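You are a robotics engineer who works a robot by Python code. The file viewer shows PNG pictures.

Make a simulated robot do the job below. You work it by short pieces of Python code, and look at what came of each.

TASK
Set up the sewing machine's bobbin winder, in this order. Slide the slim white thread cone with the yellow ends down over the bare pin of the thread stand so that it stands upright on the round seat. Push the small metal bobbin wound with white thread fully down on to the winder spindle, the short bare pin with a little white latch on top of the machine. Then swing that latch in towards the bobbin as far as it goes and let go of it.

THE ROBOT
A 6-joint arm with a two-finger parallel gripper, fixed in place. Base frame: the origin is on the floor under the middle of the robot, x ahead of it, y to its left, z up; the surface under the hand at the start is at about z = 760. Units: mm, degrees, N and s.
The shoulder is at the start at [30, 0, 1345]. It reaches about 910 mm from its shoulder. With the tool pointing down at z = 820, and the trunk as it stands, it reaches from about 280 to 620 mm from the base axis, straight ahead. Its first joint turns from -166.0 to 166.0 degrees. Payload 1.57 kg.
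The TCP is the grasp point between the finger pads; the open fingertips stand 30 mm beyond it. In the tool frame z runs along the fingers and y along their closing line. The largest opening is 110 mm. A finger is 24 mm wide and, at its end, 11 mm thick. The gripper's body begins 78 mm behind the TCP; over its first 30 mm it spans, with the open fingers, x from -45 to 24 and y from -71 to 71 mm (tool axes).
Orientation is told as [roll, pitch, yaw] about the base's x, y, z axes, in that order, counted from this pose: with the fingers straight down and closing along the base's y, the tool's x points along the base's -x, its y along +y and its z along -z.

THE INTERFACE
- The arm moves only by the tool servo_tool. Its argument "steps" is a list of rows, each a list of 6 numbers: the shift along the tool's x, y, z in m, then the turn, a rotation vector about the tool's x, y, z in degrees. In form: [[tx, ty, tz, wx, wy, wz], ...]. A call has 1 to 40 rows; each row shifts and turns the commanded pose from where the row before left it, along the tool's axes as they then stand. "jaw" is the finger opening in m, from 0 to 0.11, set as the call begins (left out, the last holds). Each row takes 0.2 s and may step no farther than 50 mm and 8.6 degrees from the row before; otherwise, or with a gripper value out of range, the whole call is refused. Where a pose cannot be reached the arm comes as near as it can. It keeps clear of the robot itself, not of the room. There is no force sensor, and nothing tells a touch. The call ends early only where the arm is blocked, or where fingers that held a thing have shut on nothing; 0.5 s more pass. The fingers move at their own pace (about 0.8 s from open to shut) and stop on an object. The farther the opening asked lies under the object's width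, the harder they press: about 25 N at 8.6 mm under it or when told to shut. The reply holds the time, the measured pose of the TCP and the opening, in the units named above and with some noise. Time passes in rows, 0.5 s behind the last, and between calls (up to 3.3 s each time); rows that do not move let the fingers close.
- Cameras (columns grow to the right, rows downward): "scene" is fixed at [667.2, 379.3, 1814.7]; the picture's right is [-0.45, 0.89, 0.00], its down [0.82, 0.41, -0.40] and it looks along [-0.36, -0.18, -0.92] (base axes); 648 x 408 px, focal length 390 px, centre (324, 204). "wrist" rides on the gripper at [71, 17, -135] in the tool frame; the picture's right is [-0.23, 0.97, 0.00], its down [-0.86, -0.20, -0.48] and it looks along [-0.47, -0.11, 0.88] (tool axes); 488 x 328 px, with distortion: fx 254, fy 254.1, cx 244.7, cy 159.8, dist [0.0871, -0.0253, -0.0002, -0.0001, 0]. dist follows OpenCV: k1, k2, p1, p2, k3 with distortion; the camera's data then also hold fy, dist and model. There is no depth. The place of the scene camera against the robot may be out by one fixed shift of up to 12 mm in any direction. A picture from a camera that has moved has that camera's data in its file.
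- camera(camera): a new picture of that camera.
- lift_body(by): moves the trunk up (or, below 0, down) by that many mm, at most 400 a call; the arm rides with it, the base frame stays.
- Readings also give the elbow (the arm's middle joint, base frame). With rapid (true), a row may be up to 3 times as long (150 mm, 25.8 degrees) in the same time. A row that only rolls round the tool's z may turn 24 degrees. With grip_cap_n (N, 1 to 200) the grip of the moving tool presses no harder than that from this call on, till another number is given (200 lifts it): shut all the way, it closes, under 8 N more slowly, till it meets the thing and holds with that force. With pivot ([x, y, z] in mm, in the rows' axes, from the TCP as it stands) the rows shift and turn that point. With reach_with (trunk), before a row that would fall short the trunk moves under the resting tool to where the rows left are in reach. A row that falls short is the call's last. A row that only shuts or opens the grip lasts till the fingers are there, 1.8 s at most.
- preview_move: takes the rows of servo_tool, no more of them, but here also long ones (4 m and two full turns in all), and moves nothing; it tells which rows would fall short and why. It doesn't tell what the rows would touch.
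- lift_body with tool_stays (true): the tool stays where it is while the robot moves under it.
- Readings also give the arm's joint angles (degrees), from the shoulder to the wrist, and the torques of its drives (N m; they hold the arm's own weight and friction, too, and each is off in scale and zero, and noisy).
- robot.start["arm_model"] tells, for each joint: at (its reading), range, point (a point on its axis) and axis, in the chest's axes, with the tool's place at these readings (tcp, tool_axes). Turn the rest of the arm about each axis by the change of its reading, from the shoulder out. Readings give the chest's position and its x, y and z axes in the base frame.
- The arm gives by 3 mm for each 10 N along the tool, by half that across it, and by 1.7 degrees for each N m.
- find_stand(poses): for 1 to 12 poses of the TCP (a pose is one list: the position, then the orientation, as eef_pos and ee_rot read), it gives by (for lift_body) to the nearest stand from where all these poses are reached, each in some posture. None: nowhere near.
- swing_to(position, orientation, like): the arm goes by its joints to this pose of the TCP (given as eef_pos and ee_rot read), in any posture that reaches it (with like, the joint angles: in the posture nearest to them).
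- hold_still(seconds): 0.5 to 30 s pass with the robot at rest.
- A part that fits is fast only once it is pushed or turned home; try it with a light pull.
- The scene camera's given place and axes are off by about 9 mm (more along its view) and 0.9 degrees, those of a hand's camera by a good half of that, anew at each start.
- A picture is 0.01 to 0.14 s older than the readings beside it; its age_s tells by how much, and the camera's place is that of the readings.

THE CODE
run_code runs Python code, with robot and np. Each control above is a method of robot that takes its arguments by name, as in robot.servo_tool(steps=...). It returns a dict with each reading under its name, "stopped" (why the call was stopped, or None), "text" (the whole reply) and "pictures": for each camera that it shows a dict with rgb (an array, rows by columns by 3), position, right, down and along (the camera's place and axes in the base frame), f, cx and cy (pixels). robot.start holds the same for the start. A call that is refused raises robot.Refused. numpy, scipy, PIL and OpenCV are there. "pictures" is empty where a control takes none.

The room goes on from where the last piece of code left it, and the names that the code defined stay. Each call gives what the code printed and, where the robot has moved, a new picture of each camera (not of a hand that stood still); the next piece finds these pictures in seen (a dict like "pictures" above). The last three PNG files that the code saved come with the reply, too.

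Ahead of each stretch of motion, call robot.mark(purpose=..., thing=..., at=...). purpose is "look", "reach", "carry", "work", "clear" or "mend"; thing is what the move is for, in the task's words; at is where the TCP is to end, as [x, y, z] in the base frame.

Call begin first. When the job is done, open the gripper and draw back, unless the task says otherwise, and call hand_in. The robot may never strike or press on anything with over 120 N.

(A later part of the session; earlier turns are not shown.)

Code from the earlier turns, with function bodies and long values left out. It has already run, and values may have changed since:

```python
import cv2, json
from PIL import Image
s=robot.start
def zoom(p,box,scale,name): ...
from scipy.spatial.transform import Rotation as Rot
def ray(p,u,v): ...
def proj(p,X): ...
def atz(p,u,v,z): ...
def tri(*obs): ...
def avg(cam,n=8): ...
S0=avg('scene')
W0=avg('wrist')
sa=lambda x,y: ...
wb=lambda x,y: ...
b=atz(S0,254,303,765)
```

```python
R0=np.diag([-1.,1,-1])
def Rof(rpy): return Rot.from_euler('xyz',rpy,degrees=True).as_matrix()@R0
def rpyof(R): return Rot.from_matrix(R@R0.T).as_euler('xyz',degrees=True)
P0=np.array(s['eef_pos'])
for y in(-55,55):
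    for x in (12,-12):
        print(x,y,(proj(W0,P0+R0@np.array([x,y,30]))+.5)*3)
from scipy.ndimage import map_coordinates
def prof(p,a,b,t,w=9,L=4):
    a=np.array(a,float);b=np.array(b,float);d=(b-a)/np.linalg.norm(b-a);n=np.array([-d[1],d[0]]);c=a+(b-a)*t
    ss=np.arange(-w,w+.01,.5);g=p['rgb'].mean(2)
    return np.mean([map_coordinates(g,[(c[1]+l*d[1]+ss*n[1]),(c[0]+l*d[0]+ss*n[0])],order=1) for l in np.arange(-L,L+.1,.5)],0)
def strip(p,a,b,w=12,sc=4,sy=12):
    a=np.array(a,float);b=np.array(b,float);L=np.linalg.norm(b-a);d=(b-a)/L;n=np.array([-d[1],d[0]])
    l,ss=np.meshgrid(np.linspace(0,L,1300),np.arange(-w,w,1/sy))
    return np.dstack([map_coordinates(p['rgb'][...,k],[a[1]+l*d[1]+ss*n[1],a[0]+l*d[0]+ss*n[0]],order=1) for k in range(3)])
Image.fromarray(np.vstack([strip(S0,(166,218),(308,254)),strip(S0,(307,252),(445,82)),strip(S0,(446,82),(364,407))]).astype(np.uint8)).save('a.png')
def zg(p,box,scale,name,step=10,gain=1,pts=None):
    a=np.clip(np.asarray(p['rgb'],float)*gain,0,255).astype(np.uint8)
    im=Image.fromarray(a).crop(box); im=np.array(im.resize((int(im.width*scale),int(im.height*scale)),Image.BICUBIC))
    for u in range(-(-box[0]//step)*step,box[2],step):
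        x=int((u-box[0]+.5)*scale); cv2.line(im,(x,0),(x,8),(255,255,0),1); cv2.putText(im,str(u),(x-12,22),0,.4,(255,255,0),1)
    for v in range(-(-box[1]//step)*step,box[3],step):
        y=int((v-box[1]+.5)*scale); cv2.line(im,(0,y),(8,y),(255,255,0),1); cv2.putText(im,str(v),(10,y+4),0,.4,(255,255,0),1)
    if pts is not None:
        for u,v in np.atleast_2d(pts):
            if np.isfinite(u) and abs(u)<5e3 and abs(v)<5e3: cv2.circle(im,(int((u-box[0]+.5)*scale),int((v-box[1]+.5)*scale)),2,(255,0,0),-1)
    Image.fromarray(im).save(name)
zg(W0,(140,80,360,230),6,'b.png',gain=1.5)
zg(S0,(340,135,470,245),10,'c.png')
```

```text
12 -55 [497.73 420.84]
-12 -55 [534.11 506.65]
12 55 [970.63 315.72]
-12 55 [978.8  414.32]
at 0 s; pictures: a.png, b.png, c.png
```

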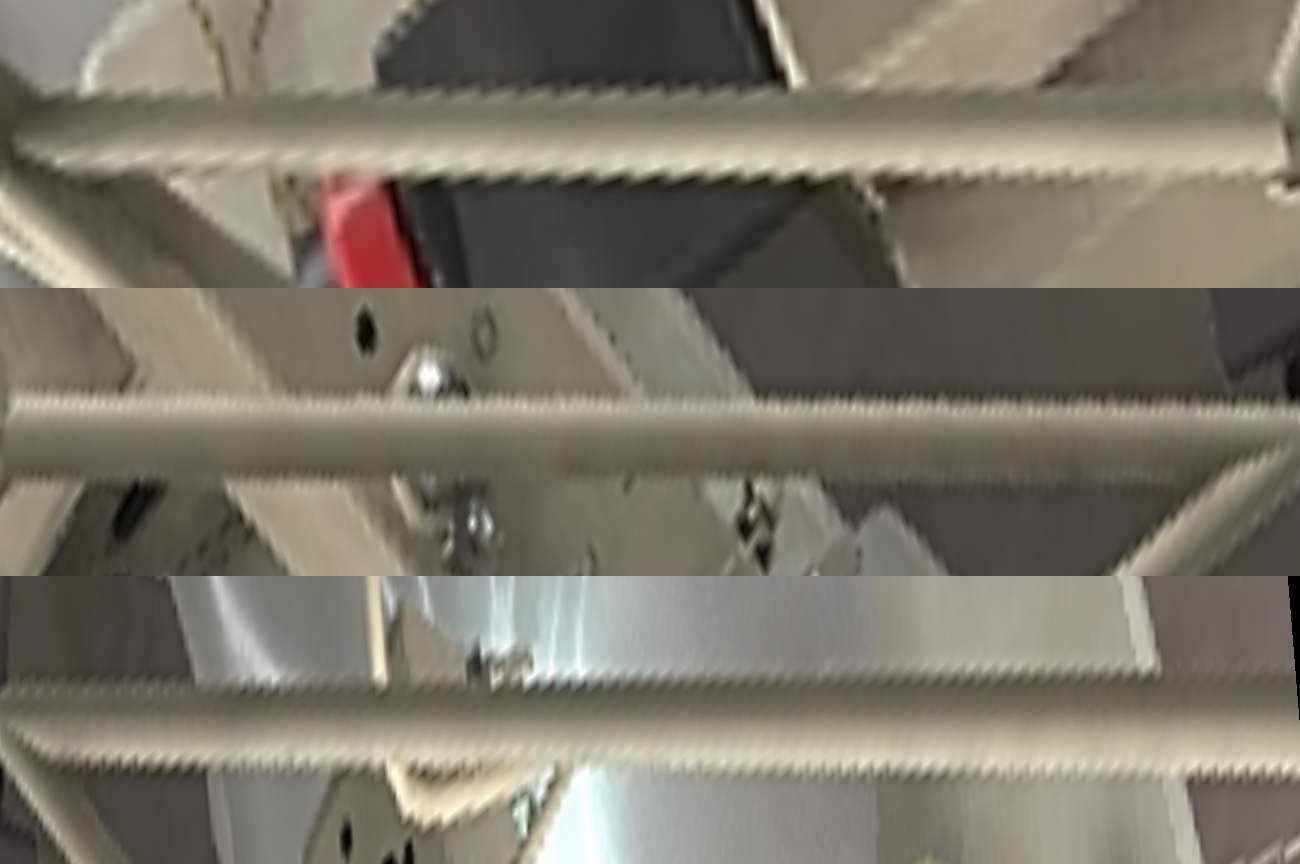

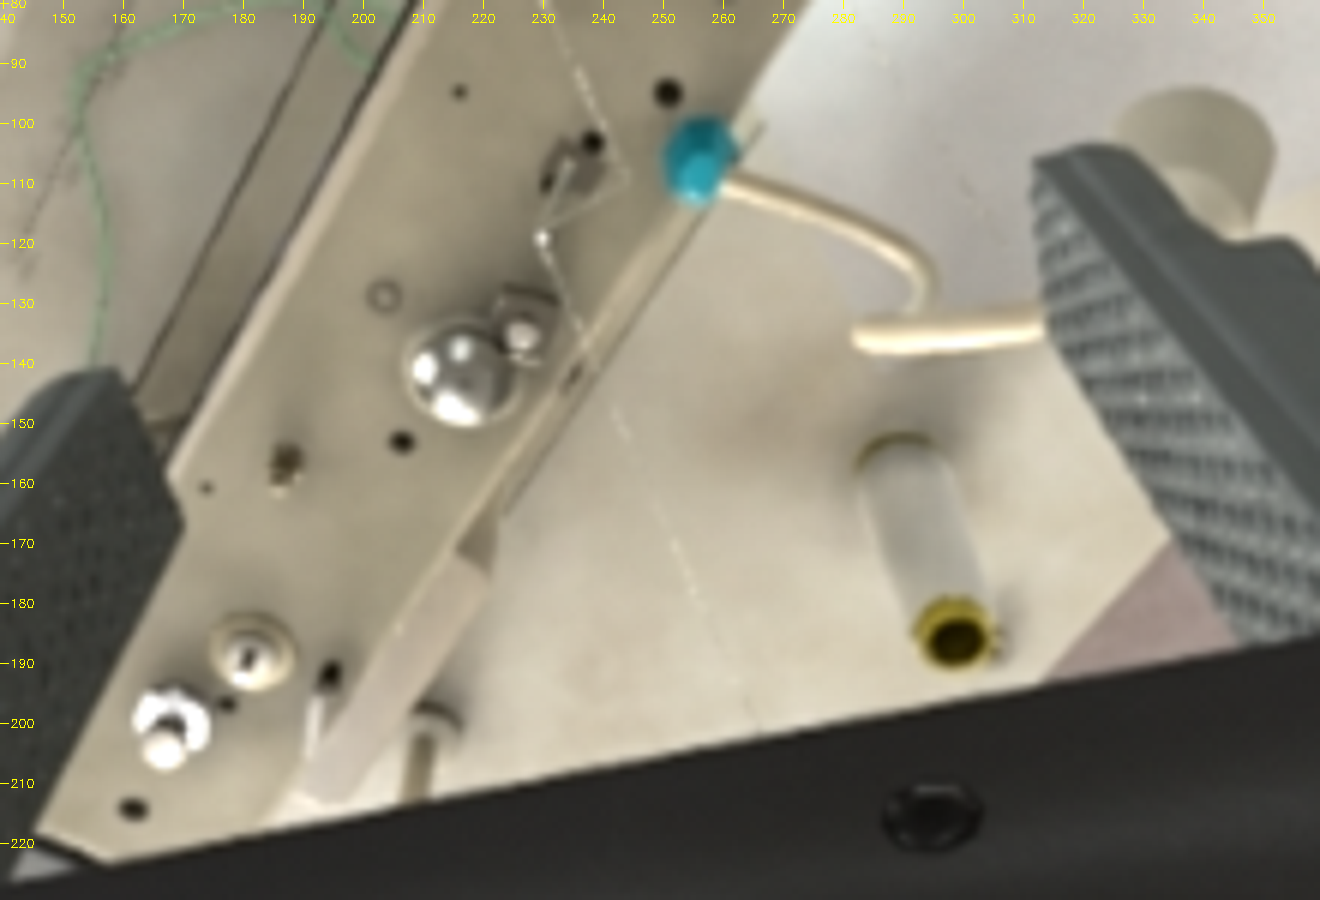

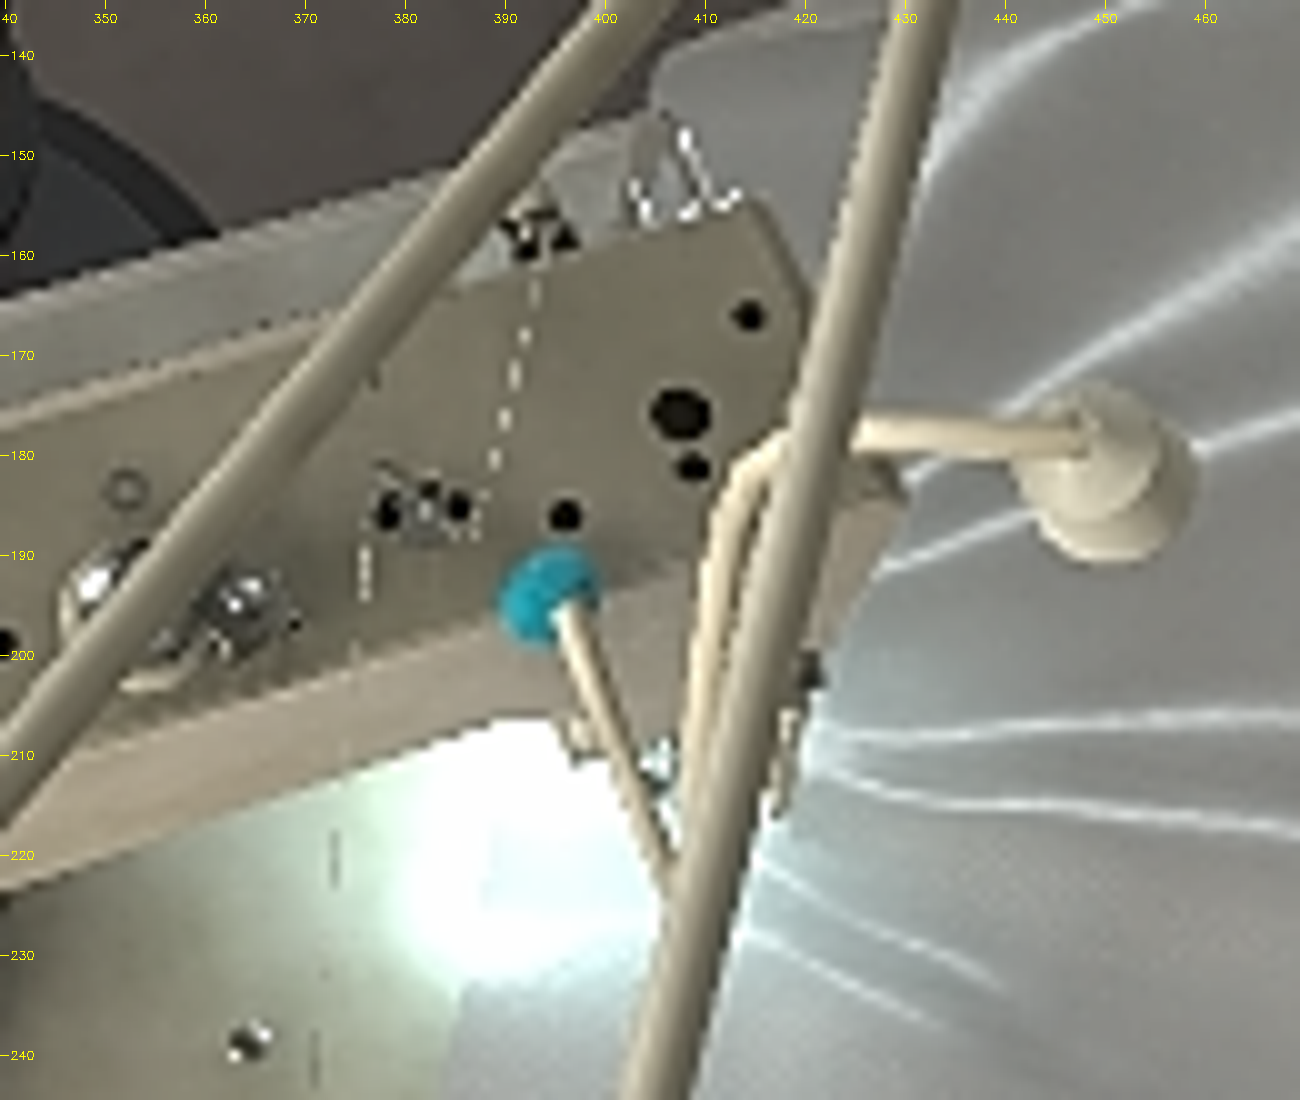

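```python
from scipy.optimize import least_squares
def corr(p,c):
    q=dict(p);M=np.c_[p['right'],p['down'],p['along']]
    U,_,Vt=np.linalg.svd(M);M=U@Vt
    q['position']=np.array(p['position'])+M@c[:3]
    M=M@Rot.from_rotvec(c[3:],degrees=True).as_matrix()
    q['right'],q['down'],q['along']=M.T;return q
def blob(p,u,v,r=3,dark=True):
    g=np.asarray(p['rgb'],float).mean(2)
    for it in range(4):
        yy,xx=np.mgrid[int(v-r-2):int(v+r+3),int(u-r-2):int(u+r+3)];G=g[yy,xx];d=np.hypot(xx-u,yy-v)
        bg=np.median(G[(d>r)&(d<r+1.5)]);w=(bg-G) if dark else (G-bg);w=np.clip(w-.25*w[d<=r].max(),0,None)*(d<=r)
        u,v=(w*xx).sum()/w.sum(),(w*yy).sum()/w.sum()
    return round(u,2),round(v,2)
OBS=[] # (pic,name,u,v,sigma)
for n,a,b,r in [('hbig',(407.5,176),(254.5,70.3),5),('h1',(414.3,166),(252.8,47.6),3.5),('h1b',(408.7,181.2),(260.7,76.7),2.5),('h2',(396,186),(250.9,95),3),('h3',(339.3,198.8),(206.5,153.2),3),('hend',(262.2,217.3),(161.7,214.3),3.5),('h4',(288.4,213),(177.3,197),2),('h5',(314.3,188),(173.9,160.8),2)]:
    OBS+=[(S0,n,*blob(S0,*a,r),.4),(W0,n,*blob(W0,*b,r),.4)]
OBS+=[(S0,'ring',352.1,183.4,.5),(W0,'ring',203.6,129,.5),(S0,'conetop',369.3,307.9,.5),(W0,'conetop',298.8,186.2,.5),(S0,'poleb',254.3,303,1.5),(W0,'poleb',211.3,200,1.5)]
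KN=[] # (pic,X,u,v,sigma) known points
KN+=[(W0,P0+R0@[0,-55,30],164.7,153.8,1.),(W0,P0+R0@[0,55,30],312.6,121,1.)]
KN+=[(S0,P0+R0@[-10,-60.5,30],385,102.7,1),(S0,P0+R0@[-10,60.5,30],450.5,128.5,1)]
ZP={'poleb':(765,5)}
FLAT=['hbig','h1','h1b','h2','h3','hend','h4','h5','ring']
cS=np.zeros(6);cW=np.zeros(6);PT={}
def C(p): return corr(p,cW if 'dist' in p else cS)
def BA(verbose=True):
    global cS,cW,PT
    names=sorted({o[1] for o in OBS}); names=[n for n in names if sum(o[1]==n for o in OBS)>1]
    X0=np.concatenate([tri(*[(C(o[0]),o[2],o[3]) for o in OBS if o[1]==n])[0] for n in names])
    def res(x):
        cc={}
        def cam(p):
            if id(p) not in cc: cc[id(p)]=corr(p,x[6:12] if 'dist' in p else x[:6])
            return cc[id(p)]
        P=dict(zip(names,x[12:].reshape(-1,3)));r=[]
        for p,n,u,v,sg in OBS:
            if n in P: r+=list((proj(cam(p),P[n])-[u,v])/sg)
        for p,X,u,v,sg in KN: r+=list((proj(cam(p),X)-[u,v])/sg)
        r+=list(x[:6]/[8,8,11,.7,.7,.7])+list(x[6:12]/[3.5,3.5,4.5,.45,.45,.45])
        for n,(z,sg) in ZP.items():
            if n in P: r.append((P[n][2]-z)/sg)
        zs=np.array([P[n][2] for n in FLAT]);r+=list((zs-zs.mean())/.7)
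        return np.array(r)
    o=least_squares(res,np.r_[cS,cW,X0],loss='soft_l1',f_scale=2)
    cS,cW=o.x[:6],o.x[6:12];PT=dict(zip(names,o.x[12:].reshape(-1,3)))
    sd=np.sqrt(np.diag(np.linalg.inv(o.jac.T@o.jac)))
    if verbose:
        print('cS',cS,'cW',cW,'sd',sd[6:12],'cost',o.cost,len(o.fun))
        for i,n in enumerate(names): print(n,PT[n],sd[12+3*i:15+3*i])
        k=0
        for ob in [o_ for o_ in OBS if o_[1] in PT]+KN:
            if np.abs(o.fun[k:k+2]).max()>2.5: print('  big',ob[1:4],o.fun[k:k+2]*ob[4])
            k+=2
BA()
S=C(S0);W=C(W0)
print('lamp head',tri((S,450,183),(W,338,106)),'lamp bend',tri((S,413,182),(W,283,135.5)),'blue',tri((S,394,193),(W,256,108)))
print('post',tri((S,376,188),(W,230,119)),'knob',tri((S,281.5,206),(W,167,204)),'dome',tri((S,353,194),(W,216,142)))
print('bob',tri((S,356.8,361),(W,304,187)),'cone base',tri((S,365.5,314.5),(W,289.5,158)))
for z in range(1350,1460,25):
    print(z,'top',atz(S,156.5,211,z)[:2],'armroot',atz(S,164,217,z)[:2],'j1',atz(S,308,253,z)[:2],'j2',atz(S,445,83,z)[:2],'edge',atz(S,364,407,z)[:2],'arm2',atz(S,218,278,z)[:2])
for z in range(800,1150,50):
    print(z,'seat',atz(S,274.5,323,z)[:2],'pintop',atz(S,267.5,317.5,z)[:2],'big',atz(S,317.5,300.5,z)[:2],'seatarm',atz(S,245,291,z)[:2])
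print('table',[atz(S,*q,760) for q in[(178,213),(405,146),(212,407),(648,283),(280,407)]])
```

```text
cS [ 1.26 -3.36 36.55 -0.76 -1.14  0.05] cW [ 7.05 -0.18 -6.25 -0.38 -0.15  0.07] sd [1.37 1.31 1.6  0.37 0.35 0.3 ] cost 12.521866763480748 74
conetop [506.22 392.02 909.28] [4.19 2.57 5.38]
h1 [187.44 351.37 993.54] [1.7  1.41 3.67]
h1b [228.49 354.51 993.5 ] [1.75 1.43 3.64]
h2 [252.19 333.83 993.47] [1.83 1.45 3.63]
h3 [335.63 234.08 993.2 ] [2.41 1.99 3.62]
h4 [415.12 149.42 993.14] [3.22 2.85 3.64]
h5 [337.03 172.14 993.28] [2.53 2.48 3.63]
hbig [217.61 347.52 993.18] [1.72 1.43 3.65]
hend [449.72 103.6  993.11] [3.63 3.37 3.67]
poleb [603.92 129.4  764.39] [6.39 5.17 4.76]
ring [289.75 243.19 993.45] [2.13 1.9  3.64]
lamp head (array([ 257.9,  430.3, 1109.1]), [1.9, 1.9]) lamp bend (array([ 283.2,  365.5, 1100.7]), [0.8, 0.8]) blue (array([ 272.5,  337. , 1000.1]), [0.6, 0.6])
post (array([ 279.9,  294.6, 1002.6]), [1.8, 1.8]) knob (array([ 413.7,  133.9, 1011.9]), [0.3, 0.3]) dome (array([ 315. ,  257.7, 1000.5]), [0.7, 0.7])
bob (array([610.7, 418.9, 776.1]), [0.3, 0.3]) cone base (array([503.4, 392.1, 777.5]), [0.6, 0.6])
1350 top [590.74 106.43] armroot [593.01 119.2 ] j1 [554.9 294.2] j2 [257.47 350.21] edge [668.49 416.72] arm2 [625.7  217.43]
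1375 top [594.21 121.81] armroot [596.35 133.84] j1 [560.45 298.72] j2 [280.2 351.5] edge [667.47 414.16] arm2 [627.16 226.39]
1400 top [597.68 137.19] armroot [599.69 148.49] j1 [565.99 303.25] j2 [302.94 352.79] edge [666.45 411.61] arm2 [628.61 235.36]
1425 top [601.16 152.57] armroot [603.03 163.13] j1 [571.54 307.78] j2 [325.68 354.08] edge [665.43 409.06] arm2 [630.06 244.32]
1450 top [604.63 167.95] armroot [606.37 177.77] j1 [577.08 312.31] j2 [348.41 355.37] edge [664.41 406.5 ] arm2 [631.51 253.29]
800 seat [624.42 203.63] pintop [620.93 181.91] big [529.61 272.31] seatarm [590.8   99.01]
850 seat [625.76 212.22] pintop [622.45 191.61] big [535.78 277.41] seatarm [593.86 112.93]
900 seat [627.11 220.82] pintop [623.97 201.31] big [541.95 282.51] seatarm [596.91 126.85]
950 seat [628.45 229.41] pintop [625.49 211.01] big [548.12 287.61] seatarm [599.96 140.77]
1000 seat [629.79 238.01] pintop [627.01 220.71] big [554.29 292.71] seatarm [603.02 154.69]
1050 seat [631.14 246.6 ] pintop [628.53 230.41] big [560.45 297.81] seatarm [606.07 168.61]
1100 seat [632.48 255.2 ] pintop [630.06 240.11] big [566.62 302.91] seatarm [609.13 182.53]
table [array([ 486.27, -197.73,  760.  ]), array([ -2.19, 293.99, 760.  ]), array([854.42, 159.73, 760.  ]), array([ 100.52, 1010.42,  760.  ]), array([781.76, 302.17, 760.  ])]
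at 0 s; pictures: none, as the robot has not moved
```

```python
AM=s['arm_model'];JI=[0,1,3,4,5,6]
def fk(q,chest):
    R=np.eye(3);t=np.zeros(3);pts=[];axs=[]
    for i in JI:
        a=np.array(AM['axis'][i]);p=np.array(AM['point'][i]);pts.append(R@p+t+chest);axs.append(R@a)
        Ri=Rot.from_rotvec(a*np.radians(q[i]-AM['at'][i])).as_matrix()
        t=R@(p-Ri@p)+t;R=R@Ri
    return R@AM['tcp']+t+chest,R@np.array(AM['tool_axes']).T,np.array(pts),np.array(axs)
def armpts(P,R,cz):
    sh=np.array([29.2,-.4,cz]);w=P-243*R[:,2];d=w-sh;h=np.hypot(*d[:2]);e=np.r_[d[:2]/h,0];L=np.linalg.norm(d)
    a=np.arctan2(d[2],h)+np.arccos(np.clip((345.1**2+L*L-318.9**2)/(2*345.1*L),-1,1))
    el=sh+345.1*(np.cos(a)*e+[0,0,np.sin(a)])
    f=w-el;b=np.arctan2(f[2],f@e)-np.radians(6.6);fd=np.cos(b)*e+[0,0,np.sin(b)]
    return sh,el,w-316.8*fd,w,L
def Rt(tilt,az,roll=0): return Rot.from_euler('z',az,degrees=True).as_matrix()@Rot.from_euler('y',-tilt,degrees=True).as_matrix()@R0@Rot.from_euler('z',roll,degrees=True).as_matrix()
def seg(a,b,st=5): a=np.array(a,float);b=np.array(b,float);return np.linspace(a,b,int(np.linalg.norm(b-a)/st)+2)
def cyl(c,r,z0,z1,st=8):
    th=np.linspace(0,2*np.pi,max(8,int(2*np.pi*r/5)),endpoint=False);o=[np.c_[c[0]+r*np.cos(th),c[1]+r*np.sin(th),0*th+z] for z in np.linspace(z0,z1,int((z1-z0)/st)+2)]
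    o+=[np.c_[c[0]+k*r*np.cos(th),c[1]+k*r*np.sin(th),0*th+z1] for k in(.3,.65)]
    return np.vstack(o)
def dseg(X,a,b): d=b-a;t=np.clip((X-a)@d/(d@d),0,1);return np.linalg.norm(X-a-t[:,None]*d,axis=1)
def dbox(Y,lo,hi):
    q=np.maximum(np.array(lo)-Y,Y-np.array(hi));return np.linalg.norm(np.maximum(q,0),axis=1)+np.minimum(q.max(1),0)
print('post top',tri((S,377.5,181),(W,230,119)),'j3',atz(S,348,479,1375),'neck',tri((S,408,224),(W,294,127)))
OB={}
OB['rods']=(np.vstack([seg((597,135,1380),(561,299,1380)),seg((561,299,1380),(285,352,1380)),seg((561,299,1380),(305,353,1402)),seg((285,352,1380),(740,425,1380)),seg((597,135,1380),(628,232,1378))]),5)
OB['pole']=(seg((599,131,760),(597,135,1400)),9)
OB['big']=(np.vstack([cyl((561,299),53,915,1050),cyl((561,299),17,1050,1065)]),0)
OB['thread']=(seg((285,299,1035),(740,425,1372)),0)
OB['lamp']=(np.vstack([seg((272,337,1005),(325,385,1020)),seg((325,385,1020),(315,378,1060)),seg((315,378,1060),(283,365,1100)),seg((283,365,1100),(258,430,1120)),cyl((258,430),15,1085,1125)]),4)
ma=np.array([-.7071,.7071,0]);mn=np.array([.7071,.7071,0])
cs=[atz(S,*q,993) for q in[(247,206),(261,237),(415,155),(430,184)]];print(cs,[ (c@ma,c@mn) for c in cs])
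OB['mach']=(np.array([ma*a+mn*b+[0,0,z] for a in np.arange(-265,150,6) for b,z in [(b,993) for b in np.arange(355,433,7)]+[(432,z) for z in np.arange(900,993,8)]]),0)
OB['knobs']=(np.vstack([cyl((315,258),16,993,1015),cyl((305,275),8,993,1025),cyl((414,134),10,993,1018),seg((283,299,993),(283,299,1040))]),0)
def clear(P,R,cz,jaw=110,only=None):
    sh,el,f0,w,L=armpts(P,R,cz);out={}
    for n,(X,r) in OB.items():
        if only and n not in only: continue
        Y=(X-P)@R;Ya=Y.copy();Ya[:,1]=abs(Ya[:,1])
        d={'fing':np.minimum(dbox(Ya,(-12,jaw/2,-10),(12,jaw/2+12,30)),dbox(Ya,(-13,jaw/2,-78),(13,jaw/2+16,-10))),
           'body':dbox(Y,(-25,-max(58,jaw/2+16),-145),(25,max(58,jaw/2+16),-78)),'box':dbox(Y,(-46,-17,-125),(0,17,-80)),
           'cam':dbox(Y,(20,-8,-165),(92,42,-122)),'wrist':dseg(X,P-165*R[:,2],w)-38,'wj':np.linalg.norm(X-w,axis=1)-52,'fore':dseg(X,f0,w)-40,'upper':dseg(X,sh,el)-55}
        k=min(d,key=lambda k:d[k].min());out[n]=(round(float(d[k].min()-r)),k)
    out['reach']=(round(664-L),'');return out
from scipy.interpolate import PchipInterpolator,CubicSpline
def path(wps,v=35,w=6,ramp=2):
    # wps: list of (P,R); smooth curve, eased
    Ps=np.array([p for p,_ in wps],float);Ra=wps[0][1];rv=np.array([Rot.from_matrix(r@Ra.T).as_rotvec(degrees=True) for _,r in wps])
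    d=np.maximum(np.linalg.norm(np.diff(Ps,axis=0),axis=1)/v,np.linalg.norm(np.diff(rv,axis=0),axis=1)/w);t=np.r_[0,np.cumsum(d+1e-6)]
    f=PchipInterpolator(t,np.c_[Ps,rv]);n=int(np.ceil(t[-1]+ramp))
    sp=np.minimum(1,np.minimum(np.arange(1,n+1),np.arange(n,0,-1))/(ramp+1));tt=np.cumsum(sp)/sp.sum()*t[-1]
    return [(x[:3],Rot.from_rotvec(x[3:],degrees=True).as_matrix()@Ra) for x in f(tt)]
def rows(start,poses):
    P,R=start;o=[]
    for p,r in poses:
        o.append([float(x) for x in np.r_[R.T@(p-P)/1000,Rot.from_matrix(R.T@r).as_rotvec(degrees=True)]]);P,R=p,r
    return o
def check(poses,cz,jaw=110):
    best={}
    for i,(p,r) in enumerate(poses):
        for n,(d,k) in clear(p,r,cz,jaw).items():
            if n not in best or d<best[n][0]: best[n]=(d,k,i)
    print(len(poses),best)
A=lambda *a:np.array(a,float)
cur=(P0,R0)
pp=path([cur,(A(240,235,1205),Rt(5,8)),(A(330,200,1150),Rt(22,22)),(A(420,235,1110),Rt(40,35))])
print(clear(*cur,1345));check(pp,1345)
print(robot.preview_move(steps=rows(cur,pp))['text'])
for tilt in(30,35,40,45,50):
    for az in(25,35,45,55):
        R=Rt(tilt,az);print(tilt,az,clear(A(505,392,880)-10*R[:,2],R,1200,60,['big','thread','mach','knobs','lamp']))
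```

```text
post top (array([ 273.1,  295. , 1022.7]), [0.6, 0.6]) j3 [ 724.77  425.12 1375.  ] neck (array([322.4, 392.2, 991.8]), [0.8, 0.8])
[array([441.73,  59.55, 993.  ]), array([489.61, 123.61, 993.  ]), array([158.71, 341.67, 993.  ]), array([213.01, 399.17, 993.  ])] [(np.float64(-270.23551914853743), np.float64(354.4535069341263)), (np.float64(-258.79492453467134), np.float64(433.6056842892429)), (np.float64(129.3646176682076), np.float64(353.8180340527048)), (np.float64(131.63250070080778), np.float64(432.87733444733425))]
{'rods': (17, 'box'), 'pole': (363, 'body'), 'big': (329, 'fing'), 'thread': (191, 'fing'), 'lamp': (102, 'fing'), 'mach': (233, 'fing'), 'knobs': (195, 'fing'), 'reach': (256, '')}
13 {'rods': (24, 'box', 0), 'pole': (123, 'fing', 12), 'big': (86, 'fing', 12), 'thread': (29, 'fing', 12), 'lamp': (94, 'fing', 5), 'mach': (91, 'fing', 11), 'knobs': (76, 'fing', 10), 'reach': (268, '', 0)}
would fall short: row 10, 11, 12, 13 (row 10: joint 4 at its end (1 is at the shoulder); short by 17.0 mm and 4.0 degrees; another posture of the arm reaches the last pose; with reach_with the robot looks for a place from which the rows are in reach)
30 25 {'big': (8, 'body'), 'thread': (-36, 'wj'), 'lamp': (36, 'cam'), 'mach': (43, 'cam'), 'knobs': (55, 'cam'), 'reach': (159, '')}
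30 35 {'big': (1, 'body'), 'thread': (-32, 'wj'), 'lamp': (55, 'wj'), 'mach': (36, 'cam'), 'knobs': (50, 'cam'), 'reach': (163, '')}
30 45 {'big': (-5, 'body'), 'thread': (-14, 'wj'), 'lamp': (71, 'body'), 'mach': (35, 'cam'), 'knobs': (47, 'cam'), 'reach': (163, '')}
30 55 {'big': (-12, 'body'), 'thread': (5, 'wj'), 'lamp': (84, 'body'), 'mach': (30, 'cam'), 'knobs': (48, 'cam'), 'reach': (158, '')}
35 25 {'big': (12, 'fing'), 'thread': (-38, 'wj'), 'lamp': (24, 'wj'), 'mach': (35, 'cam'), 'knobs': (50, 'wj'), 'reach': (173, '')}
35 35 {'big': (3, 'body'), 'thread': (-28, 'wj'), 'lamp': (47, 'wj'), 'mach': (28, 'cam'), 'knobs': (47, 'cam'), 'reach': (179, '')}
35 45 {'big': (-4, 'body'), 'thread': (-6, 'wj'), 'lamp': (70, 'body'), 'mach': (27, 'cam'), 'knobs': (44, 'cam'), 'reach': (178, '')}
35 55 {'big': (-11, 'body'), 'thread': (16, 'wj'), 'lamp': (84, 'body'), 'mach': (22, 'cam'), 'knobs': (46, 'cam'), 'reach': (172, '')}
40 25 {'big': (13, 'fing'), 'thread': (-39, 'wj'), 'lamp': (15, 'wj'), 'mach': (28, 'cam'), 'knobs': (28, 'wj'), 'reach': (186, '')}
40 35 {'big': (6, 'body'), 'thread': (-23, 'wj'), 'lamp': (42, 'wj'), 'mach': (21, 'cam'), 'knobs': (28, 'wj'), 'reach': (192, '')}
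40 45 {'big': (-3, 'body'), 'thread': (3, 'wj'), 'lamp': (70, 'body'), 'mach': (19, 'cam'), 'knobs': (33, 'wj'), 'reach': (192, '')}
40 55 {'big': (-10, 'body'), 'thread': (28, 'wj'), 'lamp': (84, 'body'), 'mach': (15, 'cam'), 'knobs': (48, 'wj'), 'reach': (185, '')}
45 25 {'big': (14, 'fing'), 'thread': (-38, 'fore'), 'lamp': (12, 'wj'), 'mach': (22, 'wj'), 'knobs': (7, 'wj'), 'reach': (196, '')}
45 35 {'big': (10, 'fing'), 'thread': (-17, 'wj'), 'lamp': (43, 'wj'), 'mach': (15, 'cam'), 'knobs': (6, 'wj'), 'reach': (203, '')}
45 45 {'big': (0, 'body'), 'thread': (12, 'wj'), 'lamp': (70, 'body'), 'mach': (14, 'cam'), 'knobs': (13, 'wj'), 'reach': (203, '')}
45 55 {'big': (-9, 'body'), 'thread': (39, 'wj'), 'lamp': (84, 'body'), 'mach': (9, 'cam'), 'knobs': (33, 'wj'), 'reach': (195, '')}
50 25 {'big': (15, 'fing'), 'thread': (-36, 'fore'), 'lamp': (11, 'wj'), 'mach': (2, 'wj'), 'knobs': (-13, 'wj'), 'reach': (204, '')}
50 35 {'big': (11, 'fing'), 'thread': (-10, 'wj'), 'lamp': (41, 'wj'), 'mach': (-1, 'wj'), 'knobs': (-16, 'wj'), 'reach': (212, '')}
50 45 {'big': (1, 'body'), 'thread': (21, 'wj'), 'lamp': (70, 'body'), 'mach': (-2, 'wj'), 'knobs': (-6, 'wj'), 'reach': (212, '')}
50 55 {'big': (-7, 'body'), 'thread': (51, 'wj'), 'lamp': (84, 'body'), 'mach': (-1, 'wj'), 'knobs': (20, 'wj'), 'reach': (203, '')}
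at 0 s; pictures: scene, wrist
```

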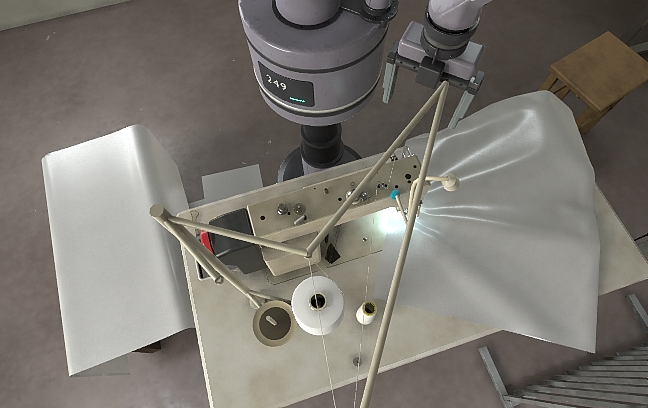

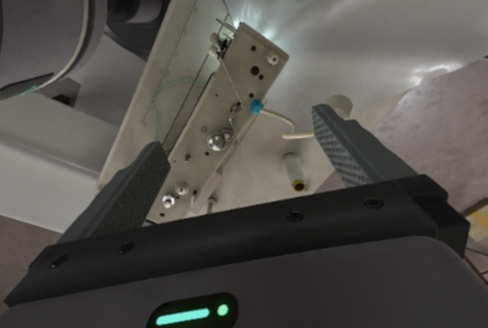

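```python
LOG=[]
def go(wps,jaw=None,v=35,w=6,ramp=2,**kw):
    global cur,last
    pp=path([cur]+wps,v,w,ramp);rr=rows(cur,pp)
    if jaw is not None: kw['jaw']=jaw/1000
    for i in range(0,len(rr),40):
        last=robot.servo_tool(steps=rr[i:i+40],**kw);LOG.append(last)
        if last['stopped']: break
    cur=pp[-1];rep();return last
def rep():
    r=last;P=np.array(r['eef_pos']);R=Rof(r['ee_rot'])
    print('stopped',r['stopped'],'pos',P,'err',P-cur[0],'rot err',Rot.from_matrix(R@cur[1].T).as_rotvec(degrees=True),'grip',r['grip_width'],'\nq',r['joint angles'],'tau',r['joint torques'],'chest',r['chest position'],'t',r['clock'])
wp=[(A(250,255,1210),Rt(2,6)),(A(375,215,1130),Rt(12,20))]
pp=path([cur]+wp);check(pp,1345)
t=robot.preview_move(steps=rows(cur,pp))['text'];print(t)
if 'would fall short' not in t:
    robot.mark(purpose='reach',thing='slim white thread cone',at=[375,215,1130])
    go(wp);print(last['text'])
    W1=avg('wrist');S1=avg('scene',4);r1=last
    zg(W1,(0,0,488,250),3,'a.png',20,1.3)
```

```text
9 {'rods': (22, 'box', 0), 'pole': (176, 'fing', 8), 'big': (147, 'fing', 8), 'thread': (38, 'fing', 8), 'lamp': (78, 'fing', 4), 'mach': (105, 'fing', 8), 'knobs': (81, 'fing', 8), 'reach': (267, '', 0)}
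every row is in reach
stopped None pos [ 374.4  215.9 1128.8] err [-0.6  0.9 -1.2] rot err [-0.07  0.19 -0.1 ] grip 110.2 
q [-33.6, 26.5, 0.0, 127.3, -15.4, 17.1, 19.8] tau [-1.97, -13.34, 0.58, -1.37, -0.07, -0.4, -0.4] chest [-0.8, -0.3, 1345.5] t 2.3
clock: 2.3
eef_pos: [374.4, 215.9, 1128.8]
ee_rot: [0.0, -11.8, 19.9]
grip_width: 110.2
joint angles: [-33.6, 26.5, 0.0, 127.3, -15.4, 17.1, 19.8]
joint torques: [-1.97, -13.34, 0.58, -1.37, -0.07, -0.4, -0.4]
elbow: [186.1, 105.4, 1637.6]
joints allow a turn about the tool's z of: [150.0, -190.0]
trunk travel left (down, up): [-338.0, 252.0]
chest position: [-0.8, -0.3, 1345.5]
chest axes: [[1.0, 0.0, 0.0], [0.0, 1.0, -0.0001], [0.0, 0.0001, 1.0]]
at 2 s; pictures: scene, wrist, a.png
```

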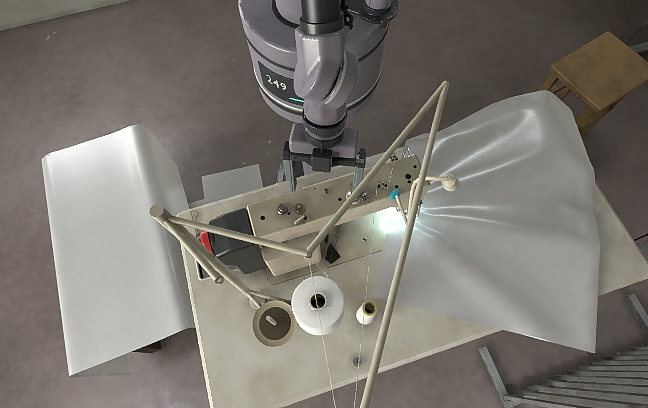

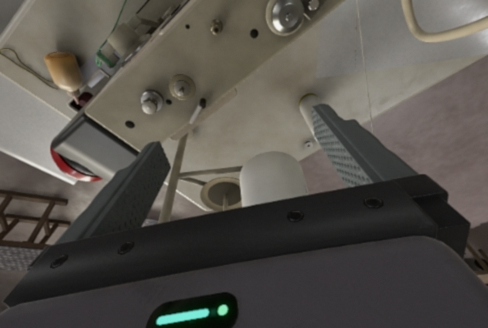

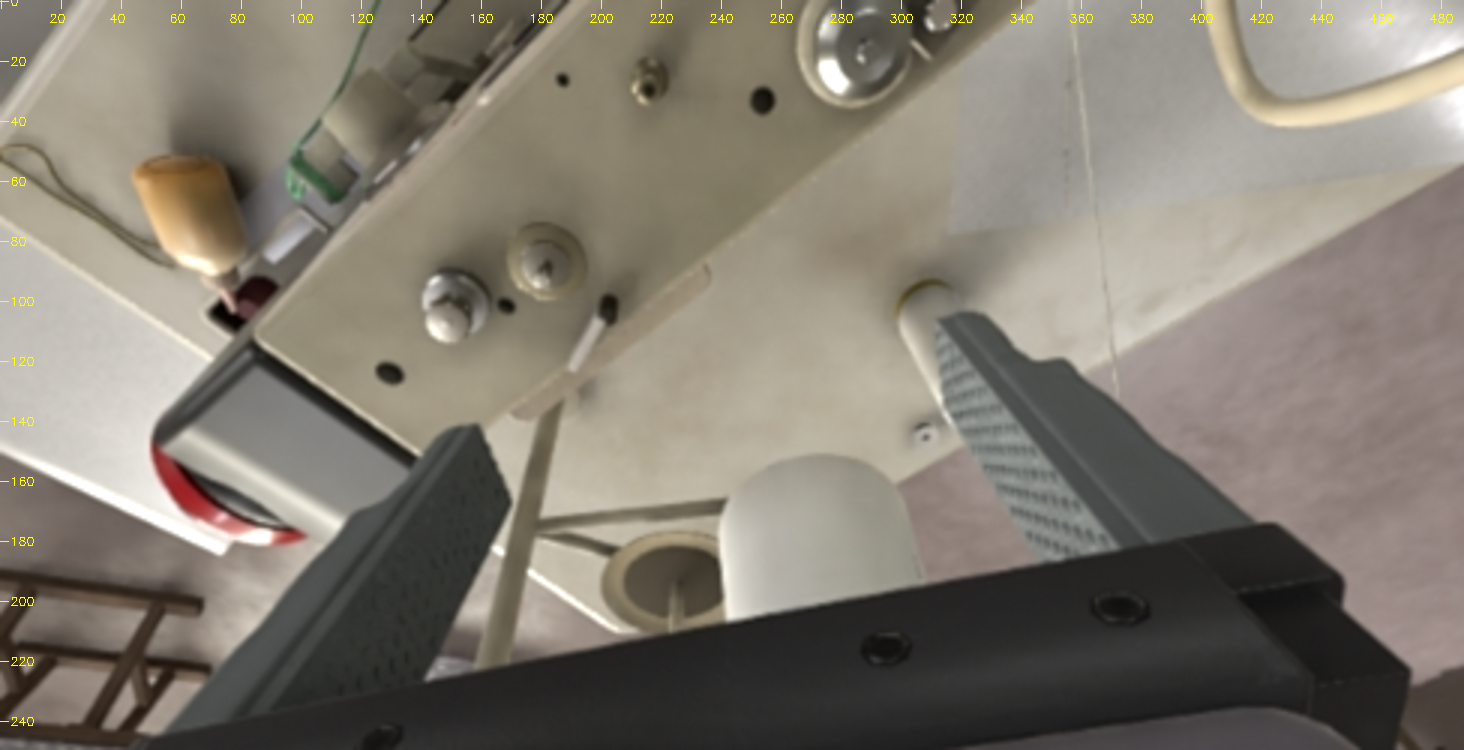

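```python
zg(W1,(120,65,220,140),13,'a.png',5,1.4)
zg(W1,(160,85,340,225),7,'b.png',10,1.3)
zg(S1,(260,0,390,215),6,'c.png',10,1.3)
P1=np.array(r1['eef_pos']);R1=Rof(r1['ee_rot'])
print(proj(C(S1),[P1+R1@[-10,-60.5,30],P1+R1@[-10,60.5,30],P1+R1@[0,0,-243],P1+R1@[0,0,-173]]))
for n in PT: print(n,proj(C(W1),PT[n]))
print(R1.T@(W1['position']-P1))
```

```text
[[290.85 193.24]
 [353.65 199.86]
 [323.58  72.71]
 [323.3  112.19]]
conetop [329.49 139.98]
h1 [ 487.34 -214.38]
h1b [ 455.64 -123.48]
h2 [408.38 -80.2 ]
h3 [255.94  32.08]
h4 [168.76 101.82]
h5 [187.77  24.88]
hbig [ 455.82 -149.05]
hend [129.67 124.98]
poleb [184.01 128.66]
ring [275.94 -30.43]
[  70.65   15.92 -135.51]
at 2 s; pictures: a.png, b.png, c.png
```

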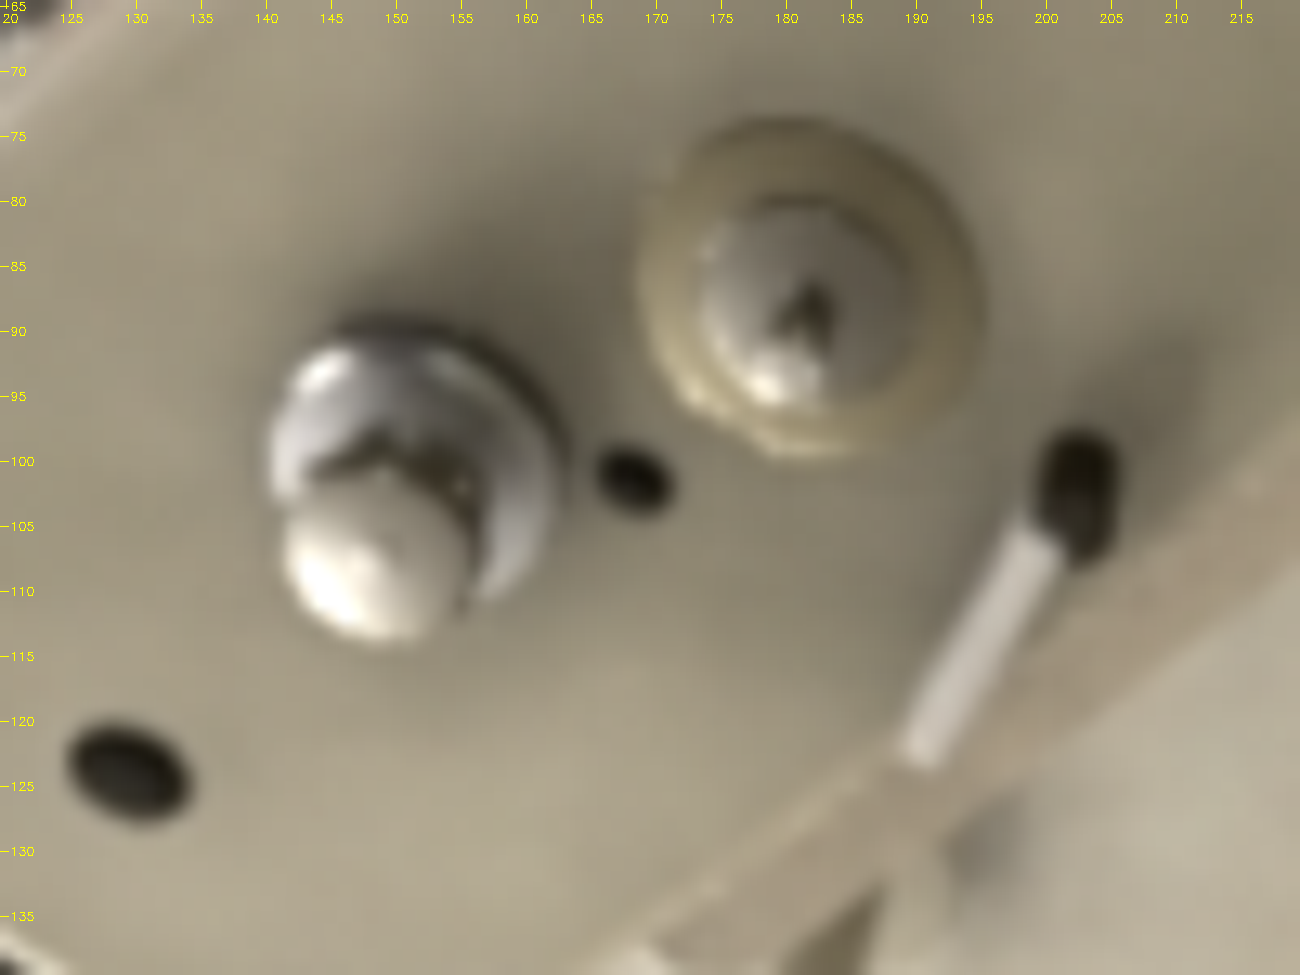

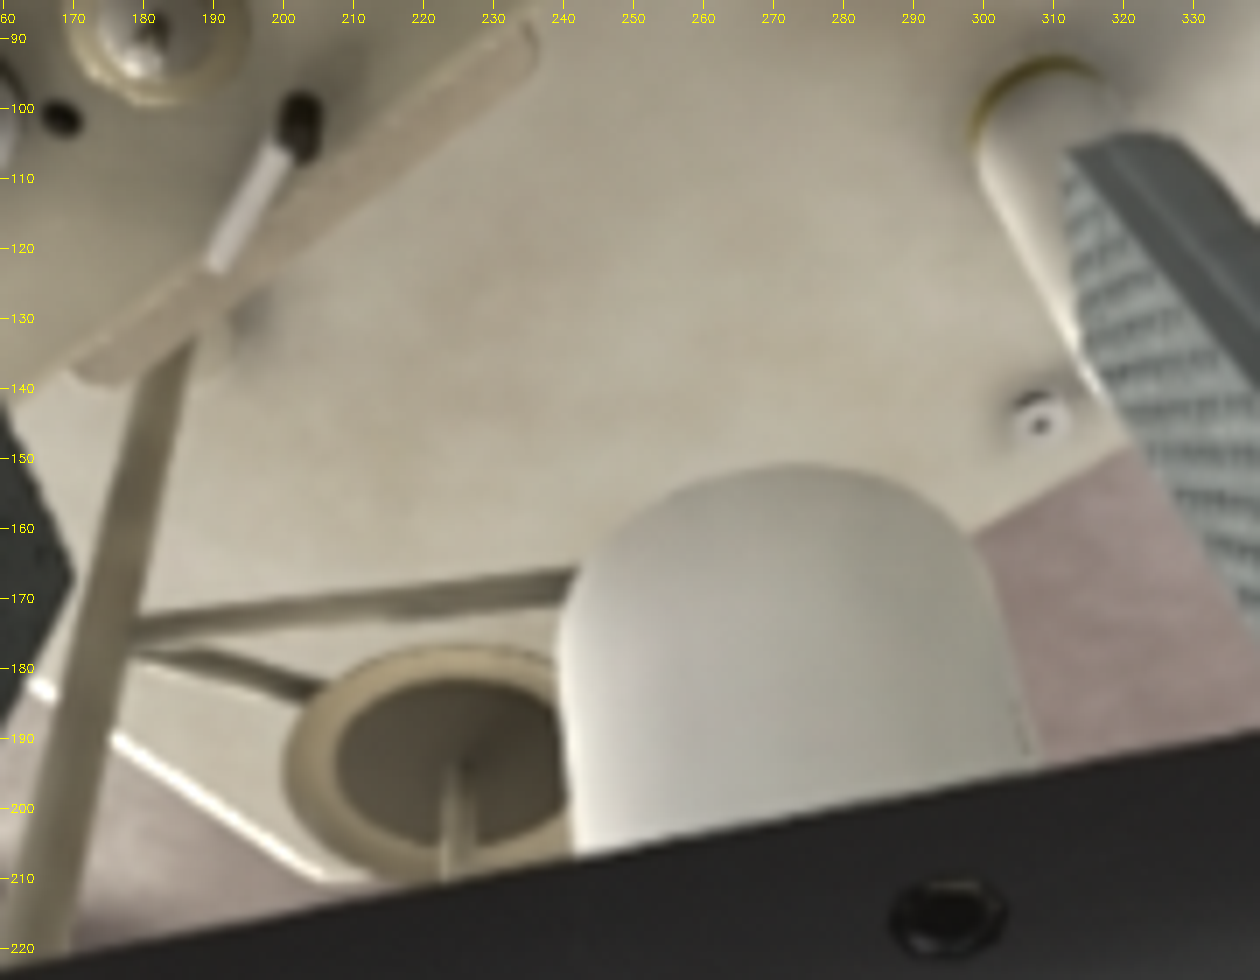

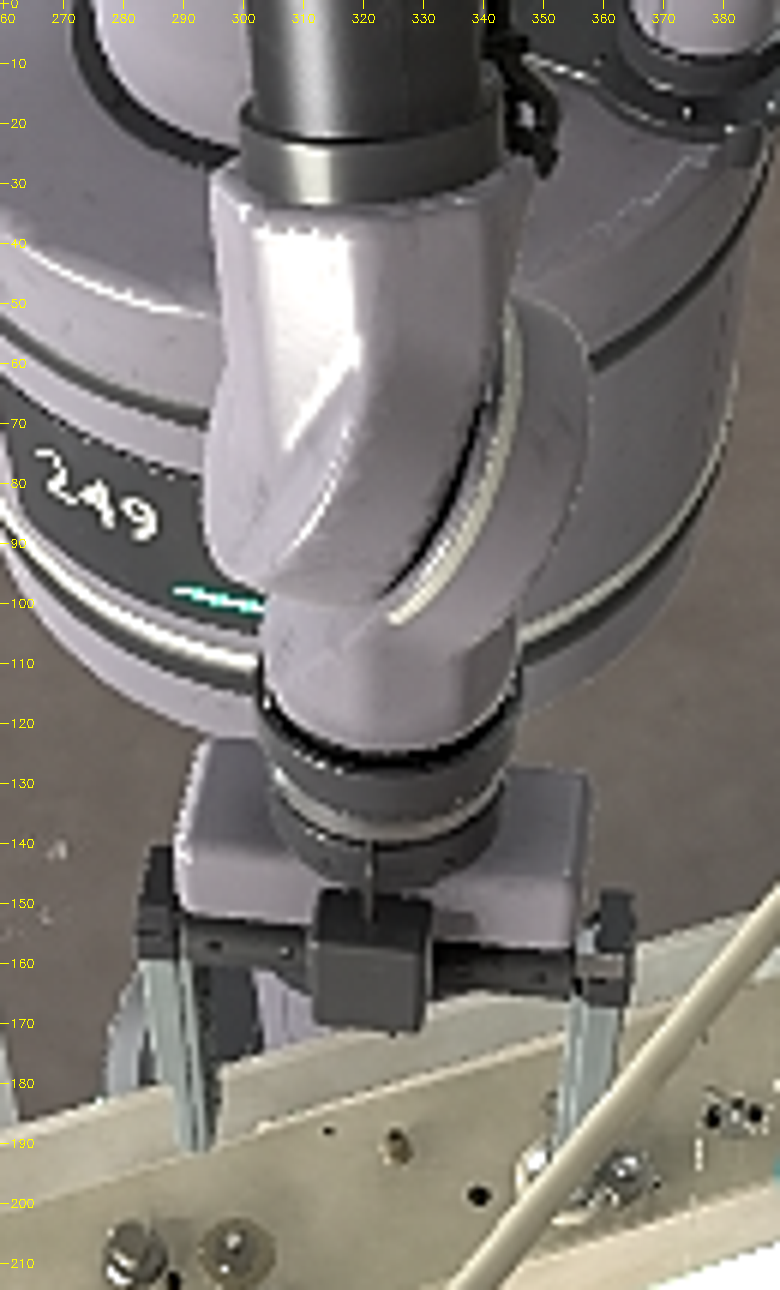

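```python
rs=[robot.camera(camera='wrist') for i in range(6)]
for r in rs: print(r.get('eef_pos'),r.get('ee_rot'),r['pictures']['wrist']['position'],r['pictures']['wrist']['along']*100,r.get('joint angles'),r.get('joint torques'),r.get('clock'))
f=fk(r1['joint angles'],np.array(r1['chest position']));print(f[0],rpyof(f[1]))
M0=np.c_[W0['right'],W0['down'],W0['along']];M1=np.c_[W1['right'],W1['down'],W1['along']]
print(R0.T@(W0['position']-P0),(R0.T@M0)*100,(R1.T@M1)*100)
for n,b,r in [('h3',(253.5,33),6),('hend',(129.5,124),7),('h4',(168.4,101.5),4.5),('h5',(187,26),4)]:
    OBS+=[(W1,n,*blob(W1,*b,r),.4)]
OBS+=[(W1,'bob',308.1,145.1,.4),(S0,'bob',356.7,361.2,.5),(W1,'seat',225,193.9,.7),(S0,'seat',274.7,322.9,.5)]
OBS+=[(W1,'spbase',182,86.8,.5),(S0,'spbase',299.1,208.4,.5),(W0,'spbase',181.8,188.1,.5)]
KN+=[(S1,P1+R1@[-10,-60.5,30],291.8,191,1)]
BA()
```

```text
None None [ 277.9  197.9 1247. ] [ 63.48  11.51 -76.4 ] None None None
None None [ 277.9  197.9 1247. ] [ 63.48  11.51 -76.4 ] None None None
None None [ 277.9  197.9 1247. ] [ 63.48  11.51 -76.4 ] None None None
None None [ 277.9  197.9 1247. ] [ 63.48  11.51 -76.4 ] None None None
None None [ 277.9  197.9 1247. ] [ 63.48  11.51 -76.4 ] None None None
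None None [ 277.9  197.9 1247. ] [ 63.48  11.51 -76.4 ] None None None
[ 375.24  215.25 1130.52] [ -0.   -12.    19.95]
[  71.4   16.2 -135. ] [[-22.76 -85.47 -46.67]
 [ 97.38 -19.97 -10.91]
 [  0.01 -47.92  87.77]] [[-22.52 -85.55 -46.64]
 [ 97.44 -19.78 -10.78]
 [  0.   -47.86  87.79]]
cS [ 1.12 -3.88 30.36 -1.   -1.24 -0.04] cW [ 6.94  0.85 -6.81 -0.08 -0.1  -0.01] sd [0.86 0.8  1.32 0.17 0.16 0.25] cost 15.779982291049526 98
bob [616.68 421.44 770.6 ] [2.37 2.26 4.68]
conetop [509.54 393.64 901.19] [1.62 1.41 3.59]
h1 [186.64 351.72 987.3 ] [1.17 1.15 2.21]
h1b [228.31 354.98 987.3 ] [1.11 1.08 2.18]
h2 [252.38 334.02 987.3 ] [1.08 1.04 2.17]
h3 [337.23 232.88 987.03] [0.93 0.81 2.12]
h4 [417.43 147.33 986.88] [1.26 0.92 2.17]
h5 [338.92 170.44 987.22] [1.01 0.93 2.2 ]
hbig [217.28 347.85 986.98] [1.12 1.11 2.19]
hend [452.27 101.06 986.68] [1.49 1.1  2.18]
poleb [608.19 129.35 761.56] [4.26 3.91 4.97]
ring [290.56 242.12 987.27] [1.19 1.13 2.19]
seat [633.07 226.05 925.64] [2.23 1.22 3.15]
spbase [398.1  163.43 987.97] [1.28 0.95 2.54]
at 2 s; pictures: none, as the robot has not moved
```

```python
MW=R0.T@M0; U_,_,V_=np.linalg.svd(MW);MW=U_@V_; TW=A(71,16.9,-134.7)
def tcp(p):
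    M=np.c_[p['right'],p['down'],p['along']];U,_,V=np.linalg.svd(M);R=U@V@MW.T
    return np.array(p['position'])-R@TW,R
print(tcp(W1)[0],rpyof(tcp(W1)[1]),tcp(W0)[0])
S=C(S0);W=C(W0);V1=C(W1)
def plane(p,a,b):
    o,d1=ray(p,*a);_,d2=ray(p,*b);n=np.cross(d1,d2);n/=np.linalg.norm(n);return n,n@o
def hit(p,u,v,pl):
    o,d=ray(p,u,v);return o+d*(pl[1]-pl[0]@o)/(pl[0]@d)
pl=plane(V1,(356.5,0),(372,130))
for q in[(376,190),(372.9,220),(366.3,289),(360,347),(353.7,405),(347,479)]: print('thread',hit(S,*q,pl))
print('thread W0',hit(W,230,119,pl),hit(W,266,202,pl))
def onvert(p,u,v,xy):
    o,d=ray(p,u,v);t=(np.array(xy[:2])-o[:2])@d[:2]/(d[:2]@d[:2]);return o+t*d
print('pin top',onvert(S,267.8,317.7,PT['seat']))
pl=plane(V1,(183,138),(164,221));print('pole',hit(S,156.5,211,pl),hit(S,254.3,303,pl),tri((S,245,291),(V1,175,176)))
def circ(c,r,n=40,R=np.eye(3)):
    t=np.linspace(0,2*np.pi,n,endpoint=False);return np.array(c)+np.c_[r*np.cos(t),r*np.sin(t),0*t]@R.T
for z in(925,1050,1070,1090,1110): print(z,atz(S,317.5,300.7,z),atz(S,317.3,301.8,z),atz(S,317.7,311.5,z),np.linalg.norm(atz(S,291,302,z)-atz(S,343.5,302,z))/2)
bc=A(565,299)
X=np.vstack([circ([*bc,927],53),circ([*bc,1065],51),circ([*bc,1085],17),circ(PT['conetop'],17),circ([*PT['conetop'][:2],762],22),circ(PT['seat'],36)])
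zg(S0,(240,260,400,380),8,'a.png',pts=proj(S,X));zg(W1,(160,85,340,225),7,'b.png',10,1.3,pts=proj(V1,X));zg(W0,(260,140,330,205),14,'c.png',10,1.4,pts=proj(W,X))
print('neck',tri((S,408,224),(W,294,127)),tri((W,294,127),(V1,424,36)),tri((W,283,135.5),(S,413,182)))
```

```text
[ 374.8   215.22 1129.61] [ -0.02 -11.76  20.04] [ 219.   325.  1256.6]
thread [ 304.41  302.1  1038.18]
thread [ 398.46  329.18 1116.56]
thread [ 541.32  371.25 1233.06]
thread [ 619.65  393.19 1299.99]
thread [ 675.53  408.84 1347.73]
thread [ 727.33  424.8  1388.09]
thread W0 [ 275.46  294.5  1012.08] [ 382.02  325.76 1099.31]
pin top [ 632.95  226.07 1021.99]
pole [ 601.65  138.23 1405.42] [610.96 129.99 777.16] (array([603.5, 132.6, 915.7]), [1.3, 1.3])
925 [550.41 286.12 925.  ] [552.69 286.82 925.  ] [570.48 297.02 925.  ] 57.078871161842564
1050 [ 565.22  298.74 1050.  ] [ 567.17  299.34 1050.  ] [ 582.38  308.07 1050.  ] 48.81534693181834
1070 [ 567.59  300.76 1070.  ] [ 569.48  301.34 1070.  ] [ 584.29  309.83 1070.  ] 47.49318305501444
1090 [ 569.95  302.78 1090.  ] [ 571.8   303.34 1090.  ] [ 586.19  311.6  1090.  ] 46.17101917821058
1110 [ 572.32  304.8  1110.  ] [ 574.11  305.35 1110.  ] [ 588.09  313.37 1110.  ] 44.8488553014067
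neck (array([323.3, 393.3, 986.1]), [0.9, 0.9]) (array([322.6, 394.2, 990.5]), [1.3, 1.3]) (array([ 283.9,  366.1, 1097.4]), [0.8, 0.8])
at 2 s; pictures: a.png, b.png, c.png
```

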